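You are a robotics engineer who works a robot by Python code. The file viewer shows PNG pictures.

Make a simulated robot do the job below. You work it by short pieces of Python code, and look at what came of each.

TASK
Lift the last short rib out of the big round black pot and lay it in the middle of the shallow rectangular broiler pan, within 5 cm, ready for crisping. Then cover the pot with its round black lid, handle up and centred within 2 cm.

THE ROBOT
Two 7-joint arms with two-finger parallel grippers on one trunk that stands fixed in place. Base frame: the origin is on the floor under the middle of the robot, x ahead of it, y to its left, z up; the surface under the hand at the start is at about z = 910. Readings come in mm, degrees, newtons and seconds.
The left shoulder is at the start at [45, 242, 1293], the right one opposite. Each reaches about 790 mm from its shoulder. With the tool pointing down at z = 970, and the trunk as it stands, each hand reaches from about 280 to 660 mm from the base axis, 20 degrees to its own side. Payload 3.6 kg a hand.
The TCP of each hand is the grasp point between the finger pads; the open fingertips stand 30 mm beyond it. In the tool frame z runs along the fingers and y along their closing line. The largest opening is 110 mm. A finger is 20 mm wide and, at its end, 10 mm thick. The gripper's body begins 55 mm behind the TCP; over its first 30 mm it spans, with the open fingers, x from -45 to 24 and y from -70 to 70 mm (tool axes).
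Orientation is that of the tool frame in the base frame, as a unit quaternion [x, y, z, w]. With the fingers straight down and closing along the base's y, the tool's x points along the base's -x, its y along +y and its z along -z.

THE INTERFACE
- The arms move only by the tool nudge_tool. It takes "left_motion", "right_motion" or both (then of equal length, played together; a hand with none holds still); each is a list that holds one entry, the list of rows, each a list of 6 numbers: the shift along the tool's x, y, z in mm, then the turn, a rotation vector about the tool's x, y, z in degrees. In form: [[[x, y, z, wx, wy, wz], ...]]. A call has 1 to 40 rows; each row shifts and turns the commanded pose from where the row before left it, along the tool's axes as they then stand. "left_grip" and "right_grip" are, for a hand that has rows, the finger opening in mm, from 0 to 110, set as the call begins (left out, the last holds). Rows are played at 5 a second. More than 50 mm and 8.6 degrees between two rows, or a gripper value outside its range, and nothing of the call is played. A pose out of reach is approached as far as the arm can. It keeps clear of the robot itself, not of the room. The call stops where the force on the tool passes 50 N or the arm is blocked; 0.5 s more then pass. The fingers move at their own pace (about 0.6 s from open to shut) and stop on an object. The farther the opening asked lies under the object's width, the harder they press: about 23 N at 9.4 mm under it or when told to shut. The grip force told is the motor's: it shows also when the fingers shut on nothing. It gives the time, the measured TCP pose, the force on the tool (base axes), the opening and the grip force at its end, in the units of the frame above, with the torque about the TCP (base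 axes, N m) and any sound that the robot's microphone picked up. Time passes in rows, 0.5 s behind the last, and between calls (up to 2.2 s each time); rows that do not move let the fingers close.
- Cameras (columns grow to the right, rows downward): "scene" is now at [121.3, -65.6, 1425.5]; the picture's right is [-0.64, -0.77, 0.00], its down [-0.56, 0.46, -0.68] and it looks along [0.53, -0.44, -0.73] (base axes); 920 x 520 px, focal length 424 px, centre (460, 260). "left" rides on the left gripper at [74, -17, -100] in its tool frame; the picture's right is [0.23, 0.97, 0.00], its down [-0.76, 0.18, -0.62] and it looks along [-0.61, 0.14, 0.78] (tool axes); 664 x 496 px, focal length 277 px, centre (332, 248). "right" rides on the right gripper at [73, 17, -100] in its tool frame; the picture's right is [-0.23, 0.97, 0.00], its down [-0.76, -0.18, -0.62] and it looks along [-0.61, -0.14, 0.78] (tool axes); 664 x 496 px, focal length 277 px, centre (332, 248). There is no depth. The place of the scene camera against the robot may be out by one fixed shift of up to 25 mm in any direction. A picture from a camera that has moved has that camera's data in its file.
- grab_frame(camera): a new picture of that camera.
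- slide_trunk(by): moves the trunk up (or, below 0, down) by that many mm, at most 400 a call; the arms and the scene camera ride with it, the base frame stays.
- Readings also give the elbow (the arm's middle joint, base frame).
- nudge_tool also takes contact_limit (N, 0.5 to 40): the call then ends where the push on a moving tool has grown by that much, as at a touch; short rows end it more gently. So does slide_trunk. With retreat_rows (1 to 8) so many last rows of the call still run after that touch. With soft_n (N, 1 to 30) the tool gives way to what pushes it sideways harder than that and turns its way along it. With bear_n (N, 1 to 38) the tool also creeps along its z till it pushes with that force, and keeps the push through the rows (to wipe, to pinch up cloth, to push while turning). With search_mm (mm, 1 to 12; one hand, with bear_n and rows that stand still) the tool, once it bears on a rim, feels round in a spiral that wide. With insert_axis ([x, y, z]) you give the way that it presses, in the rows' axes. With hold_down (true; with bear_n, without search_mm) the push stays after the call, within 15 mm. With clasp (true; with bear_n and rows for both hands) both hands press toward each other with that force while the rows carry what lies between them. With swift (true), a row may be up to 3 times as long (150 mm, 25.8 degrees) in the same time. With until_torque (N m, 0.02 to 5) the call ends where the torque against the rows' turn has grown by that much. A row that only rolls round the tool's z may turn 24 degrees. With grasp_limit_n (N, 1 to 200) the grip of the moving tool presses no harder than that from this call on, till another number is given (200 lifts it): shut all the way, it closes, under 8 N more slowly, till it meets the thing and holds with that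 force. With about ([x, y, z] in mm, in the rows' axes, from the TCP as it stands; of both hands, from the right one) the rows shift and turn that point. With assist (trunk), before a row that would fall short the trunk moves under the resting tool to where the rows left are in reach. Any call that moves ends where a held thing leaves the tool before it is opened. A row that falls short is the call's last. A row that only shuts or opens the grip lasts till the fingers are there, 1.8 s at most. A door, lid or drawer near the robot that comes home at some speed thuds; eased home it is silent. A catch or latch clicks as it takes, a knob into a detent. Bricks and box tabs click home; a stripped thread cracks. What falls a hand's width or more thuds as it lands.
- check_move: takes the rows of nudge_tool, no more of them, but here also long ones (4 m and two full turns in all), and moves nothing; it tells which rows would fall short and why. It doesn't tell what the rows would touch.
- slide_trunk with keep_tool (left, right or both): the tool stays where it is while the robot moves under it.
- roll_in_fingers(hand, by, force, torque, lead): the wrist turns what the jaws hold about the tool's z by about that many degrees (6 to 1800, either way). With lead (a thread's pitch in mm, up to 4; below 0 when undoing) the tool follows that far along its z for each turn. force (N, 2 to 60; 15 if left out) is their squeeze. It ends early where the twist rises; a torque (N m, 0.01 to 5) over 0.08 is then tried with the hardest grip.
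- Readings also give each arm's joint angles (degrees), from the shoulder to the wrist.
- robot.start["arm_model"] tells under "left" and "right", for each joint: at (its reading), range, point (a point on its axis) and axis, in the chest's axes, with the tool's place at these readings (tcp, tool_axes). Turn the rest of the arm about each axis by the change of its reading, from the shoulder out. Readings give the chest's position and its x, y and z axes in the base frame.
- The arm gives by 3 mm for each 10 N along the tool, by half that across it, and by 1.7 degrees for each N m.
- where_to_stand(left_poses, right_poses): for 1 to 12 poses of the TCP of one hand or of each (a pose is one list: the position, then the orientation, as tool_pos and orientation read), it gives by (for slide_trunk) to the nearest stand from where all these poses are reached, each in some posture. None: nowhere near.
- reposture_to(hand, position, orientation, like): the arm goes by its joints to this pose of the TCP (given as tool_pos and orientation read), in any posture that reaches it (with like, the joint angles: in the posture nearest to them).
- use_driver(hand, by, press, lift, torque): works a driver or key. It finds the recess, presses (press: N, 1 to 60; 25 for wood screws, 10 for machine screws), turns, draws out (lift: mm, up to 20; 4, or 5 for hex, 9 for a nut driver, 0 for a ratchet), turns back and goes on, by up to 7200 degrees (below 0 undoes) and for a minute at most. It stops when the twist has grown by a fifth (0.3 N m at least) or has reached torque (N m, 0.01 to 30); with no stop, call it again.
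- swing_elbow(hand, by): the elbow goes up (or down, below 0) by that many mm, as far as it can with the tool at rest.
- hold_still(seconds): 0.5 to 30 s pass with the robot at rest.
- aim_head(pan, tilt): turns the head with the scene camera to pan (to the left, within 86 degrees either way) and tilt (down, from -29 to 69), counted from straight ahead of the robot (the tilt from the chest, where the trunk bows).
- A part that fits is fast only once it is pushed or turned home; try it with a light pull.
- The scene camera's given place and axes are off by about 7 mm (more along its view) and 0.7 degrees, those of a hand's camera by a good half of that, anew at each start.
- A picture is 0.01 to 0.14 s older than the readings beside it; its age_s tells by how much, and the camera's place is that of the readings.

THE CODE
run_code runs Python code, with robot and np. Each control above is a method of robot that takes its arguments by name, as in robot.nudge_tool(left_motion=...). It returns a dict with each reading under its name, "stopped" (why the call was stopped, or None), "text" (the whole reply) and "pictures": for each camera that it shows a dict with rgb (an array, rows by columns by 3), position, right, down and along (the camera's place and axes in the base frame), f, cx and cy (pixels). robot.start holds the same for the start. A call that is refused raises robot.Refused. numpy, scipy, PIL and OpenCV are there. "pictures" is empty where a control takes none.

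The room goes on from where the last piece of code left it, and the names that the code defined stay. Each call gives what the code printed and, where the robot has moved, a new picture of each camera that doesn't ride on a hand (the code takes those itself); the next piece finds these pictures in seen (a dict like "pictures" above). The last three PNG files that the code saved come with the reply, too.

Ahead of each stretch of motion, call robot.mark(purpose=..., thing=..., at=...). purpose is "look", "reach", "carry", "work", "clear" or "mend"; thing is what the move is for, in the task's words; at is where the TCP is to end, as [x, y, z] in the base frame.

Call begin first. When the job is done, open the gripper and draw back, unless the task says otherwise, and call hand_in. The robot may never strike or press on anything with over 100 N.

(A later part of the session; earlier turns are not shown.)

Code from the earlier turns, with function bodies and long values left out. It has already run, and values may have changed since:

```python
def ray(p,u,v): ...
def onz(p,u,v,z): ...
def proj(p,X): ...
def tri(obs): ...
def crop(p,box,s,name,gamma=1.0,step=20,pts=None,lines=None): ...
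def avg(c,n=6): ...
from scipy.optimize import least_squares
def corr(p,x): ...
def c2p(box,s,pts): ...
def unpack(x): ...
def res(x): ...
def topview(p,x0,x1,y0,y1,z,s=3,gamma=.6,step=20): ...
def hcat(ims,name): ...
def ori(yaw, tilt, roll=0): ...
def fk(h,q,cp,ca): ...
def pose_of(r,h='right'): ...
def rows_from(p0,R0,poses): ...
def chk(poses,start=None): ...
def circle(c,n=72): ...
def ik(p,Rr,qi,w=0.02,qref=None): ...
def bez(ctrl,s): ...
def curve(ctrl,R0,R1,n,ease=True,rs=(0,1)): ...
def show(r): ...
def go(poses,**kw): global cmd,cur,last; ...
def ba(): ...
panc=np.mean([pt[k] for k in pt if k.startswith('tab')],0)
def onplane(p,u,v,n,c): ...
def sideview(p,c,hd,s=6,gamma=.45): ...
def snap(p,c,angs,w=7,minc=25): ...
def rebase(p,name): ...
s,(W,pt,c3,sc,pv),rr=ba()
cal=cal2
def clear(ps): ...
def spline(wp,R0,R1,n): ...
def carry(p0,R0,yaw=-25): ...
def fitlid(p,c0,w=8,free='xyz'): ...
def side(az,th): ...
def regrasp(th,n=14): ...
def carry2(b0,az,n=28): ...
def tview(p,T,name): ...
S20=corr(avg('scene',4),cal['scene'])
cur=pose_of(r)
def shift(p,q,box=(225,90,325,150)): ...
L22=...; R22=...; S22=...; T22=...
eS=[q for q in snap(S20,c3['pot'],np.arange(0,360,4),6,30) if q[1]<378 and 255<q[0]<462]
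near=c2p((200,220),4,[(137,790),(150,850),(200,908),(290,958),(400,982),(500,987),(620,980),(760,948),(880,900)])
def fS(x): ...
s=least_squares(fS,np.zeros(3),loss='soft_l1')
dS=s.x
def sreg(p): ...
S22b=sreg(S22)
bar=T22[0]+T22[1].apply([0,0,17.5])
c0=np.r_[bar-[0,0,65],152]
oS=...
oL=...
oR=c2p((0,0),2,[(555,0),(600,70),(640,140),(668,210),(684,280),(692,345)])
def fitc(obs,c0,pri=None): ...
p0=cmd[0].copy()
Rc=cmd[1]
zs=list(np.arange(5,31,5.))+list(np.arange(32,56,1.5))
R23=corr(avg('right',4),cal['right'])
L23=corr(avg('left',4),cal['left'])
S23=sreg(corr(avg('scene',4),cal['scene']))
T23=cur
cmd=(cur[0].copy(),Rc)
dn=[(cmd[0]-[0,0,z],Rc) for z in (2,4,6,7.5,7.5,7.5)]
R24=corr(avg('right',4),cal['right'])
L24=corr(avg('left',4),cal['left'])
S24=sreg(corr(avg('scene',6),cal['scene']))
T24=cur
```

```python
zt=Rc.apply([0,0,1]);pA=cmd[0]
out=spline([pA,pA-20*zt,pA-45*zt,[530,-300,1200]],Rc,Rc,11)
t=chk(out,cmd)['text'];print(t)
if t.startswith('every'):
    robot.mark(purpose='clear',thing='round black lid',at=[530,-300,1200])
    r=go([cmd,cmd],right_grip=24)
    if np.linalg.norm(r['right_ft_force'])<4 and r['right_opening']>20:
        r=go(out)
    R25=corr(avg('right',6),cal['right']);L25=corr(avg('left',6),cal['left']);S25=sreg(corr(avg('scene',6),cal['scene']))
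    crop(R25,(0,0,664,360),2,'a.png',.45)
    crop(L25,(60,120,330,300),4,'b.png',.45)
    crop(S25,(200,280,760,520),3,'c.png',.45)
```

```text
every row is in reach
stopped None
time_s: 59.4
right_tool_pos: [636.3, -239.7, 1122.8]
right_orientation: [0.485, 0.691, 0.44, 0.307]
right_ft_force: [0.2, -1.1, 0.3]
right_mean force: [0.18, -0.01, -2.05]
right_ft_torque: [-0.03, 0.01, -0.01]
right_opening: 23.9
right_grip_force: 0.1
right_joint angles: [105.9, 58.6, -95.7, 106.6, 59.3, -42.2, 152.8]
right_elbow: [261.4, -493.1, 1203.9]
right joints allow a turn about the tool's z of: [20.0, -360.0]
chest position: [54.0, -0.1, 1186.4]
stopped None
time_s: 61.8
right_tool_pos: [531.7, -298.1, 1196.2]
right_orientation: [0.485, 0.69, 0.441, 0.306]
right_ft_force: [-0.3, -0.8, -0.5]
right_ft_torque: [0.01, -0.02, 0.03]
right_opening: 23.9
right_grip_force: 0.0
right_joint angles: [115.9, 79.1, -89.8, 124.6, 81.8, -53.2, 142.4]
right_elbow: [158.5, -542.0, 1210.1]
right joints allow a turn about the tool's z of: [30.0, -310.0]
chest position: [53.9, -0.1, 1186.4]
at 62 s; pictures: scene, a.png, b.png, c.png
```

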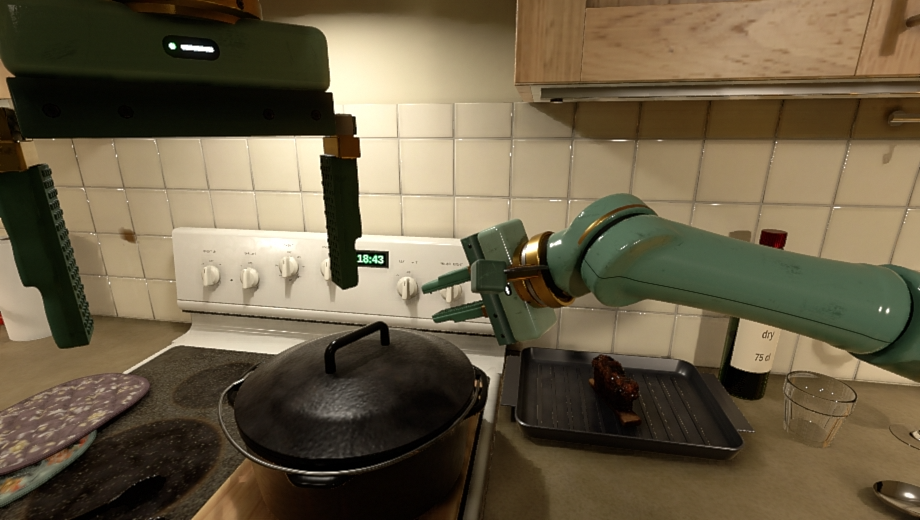

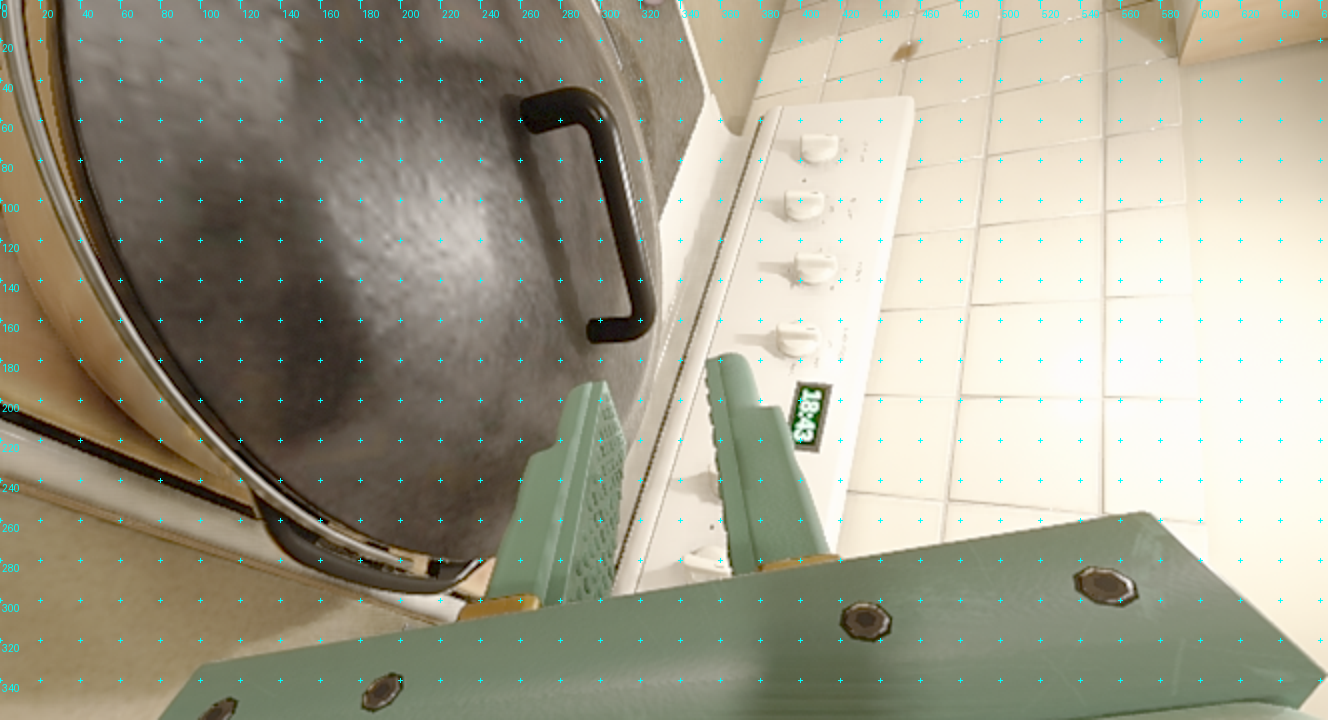

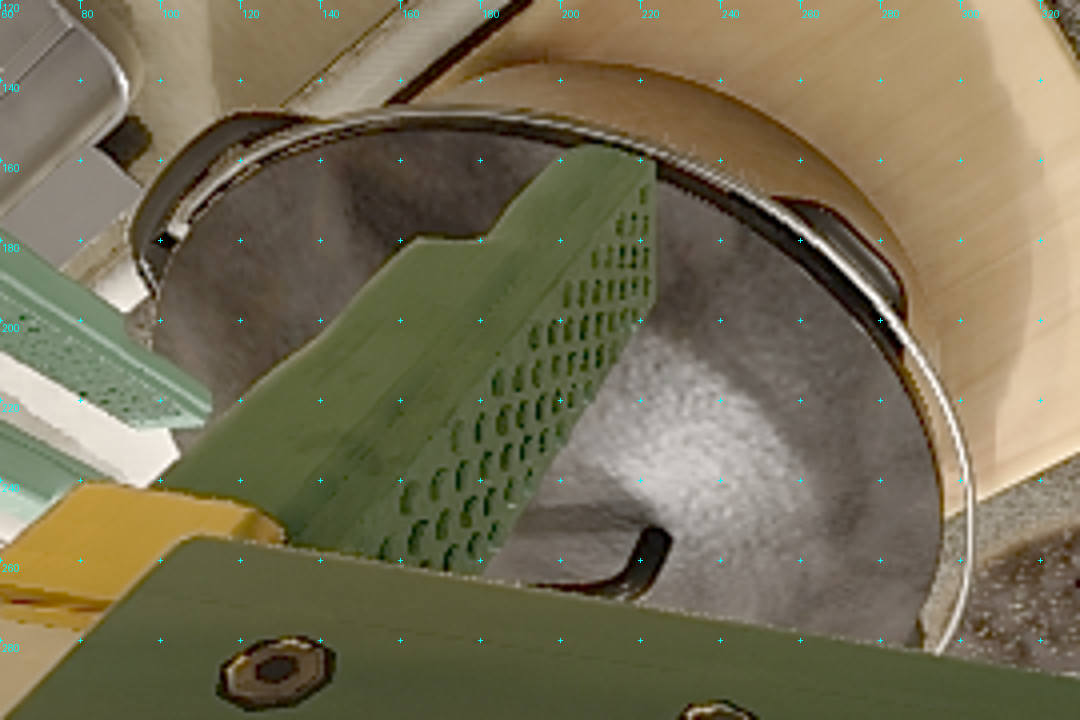

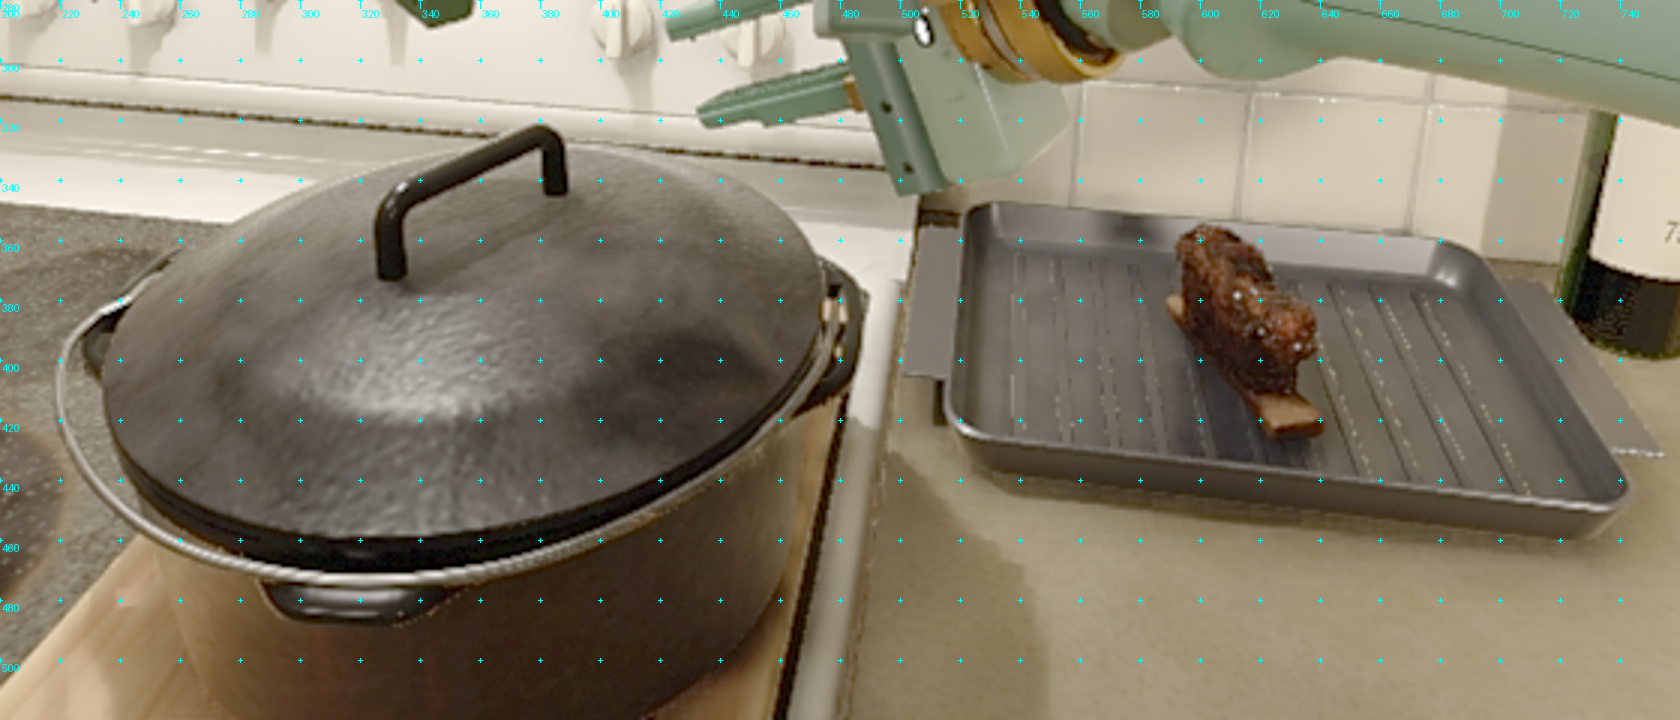

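```python
lA=tri([(S25,330.5,371),(R25,265,58),(L25,223.5,254.5)]);lB=tri([(S25,385,343),(R25,296,165.5)])
print(lA,lB,'lid centre',(lA[0]+lB[0])/2,'pot',c3['pot'])
oR=c2p((0,0),2,[(65,5),(72,120),(110,245),(180,370),(260,470),(340,527),(430,560),(590,0),(630,90),(655,190)])
oL=c2p((60,120),4,[(155,320),(180,245),(250,175),(350,137),(460,129),(700,208),(800,272),(890,365),(935,470),(938,570)])
oS=c2p((200,280),3,[(104,400),(125,460),(220,518),(370,539),(540,520),(700,455),(800,360),(822,300),(790,220),(700,172)])
print(fitc([(S25,oS,1.5),(L25,oL,1.5),(R25,oR,1.5)],np.array([655,-234,1054,151])))
b1=onz(S25,589,381,928);b2=onz(S25,631,420,928);t1=onz(S25,501,405,940);t2=onz(S25,714,374,940)
print('rib bone mid',(b1+b2)/2,'pan mid',(t1+t2)/2,panc)
```

```text
(array([ 639.2, -192.3, 1088. ]), [0.7, 0.3, 0.7]) (array([ 662.8, -276.9, 1089.1]), [0.4, 0.4]) lid centre [ 651.   -234.6  1088.55] pot [ 654.79 -234.1  1049.06  150.09]
(array([ 653.86, -234.56, 1056.67]), array([ 0.9 , -1.21]), array([-2. , -0.1,  0.4, -0.1,  0.1, -0.6, -1.4, -0.4,  0.4, -2. ,  0.3, -0.1, -0.4, -0.4, -0. , -1.5, -0.4,  1. ,  0.4,  0.7, -0.3,  0.4,  0.6,
        0.3,  1.1,  0.8,  0.9, -2.3,  0.3,  1.2]))
rib bone mid [ 541.44 -624.7   928.  ] pan mid [ 545.05 -641.71  940.  ] [ 545.27 -642.65  939.85]
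at 62 s; pictures: none, as the robot has not moved
```

```python
out=curve([cmd[0],[480,-335,1215]],Rc,Rc,5)
t=chk(out,cmd)['text'];print(t)
if t.startswith('every'):
    robot.mark(purpose='clear',thing='round black lid',at=[480,-335,1215])
    r=go(out,right_grip=90)
```

```text
every row is in reach
stopped None
time_s: 63.3
right_tool_pos: [480.8, -335.0, 1210.6]
right_orientation: [0.485, 0.691, 0.439, 0.307]
right_ft_force: [0.4, -0.1, -0.2]
right_ft_torque: [-0.02, 0.01, 0.02]
right_opening: 90.1
right_grip_force: 0.0
right_joint angles: [118.2, 90.3, -86.1, 129.8, 93.6, -56.2, 133.5]
right_elbow: [98.0, -555.6, 1195.0]
right joints allow a turn about the tool's z of: [40.0, -300.0]
chest position: [53.9, -0.0, 1186.4]
at 63 s; pictures: scene
```

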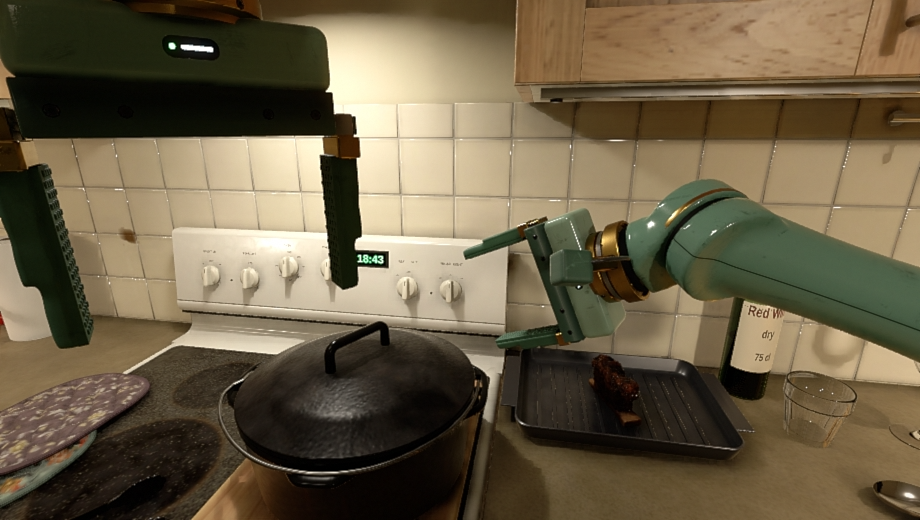

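Request:
hand_in()

```text
Handed in.
```

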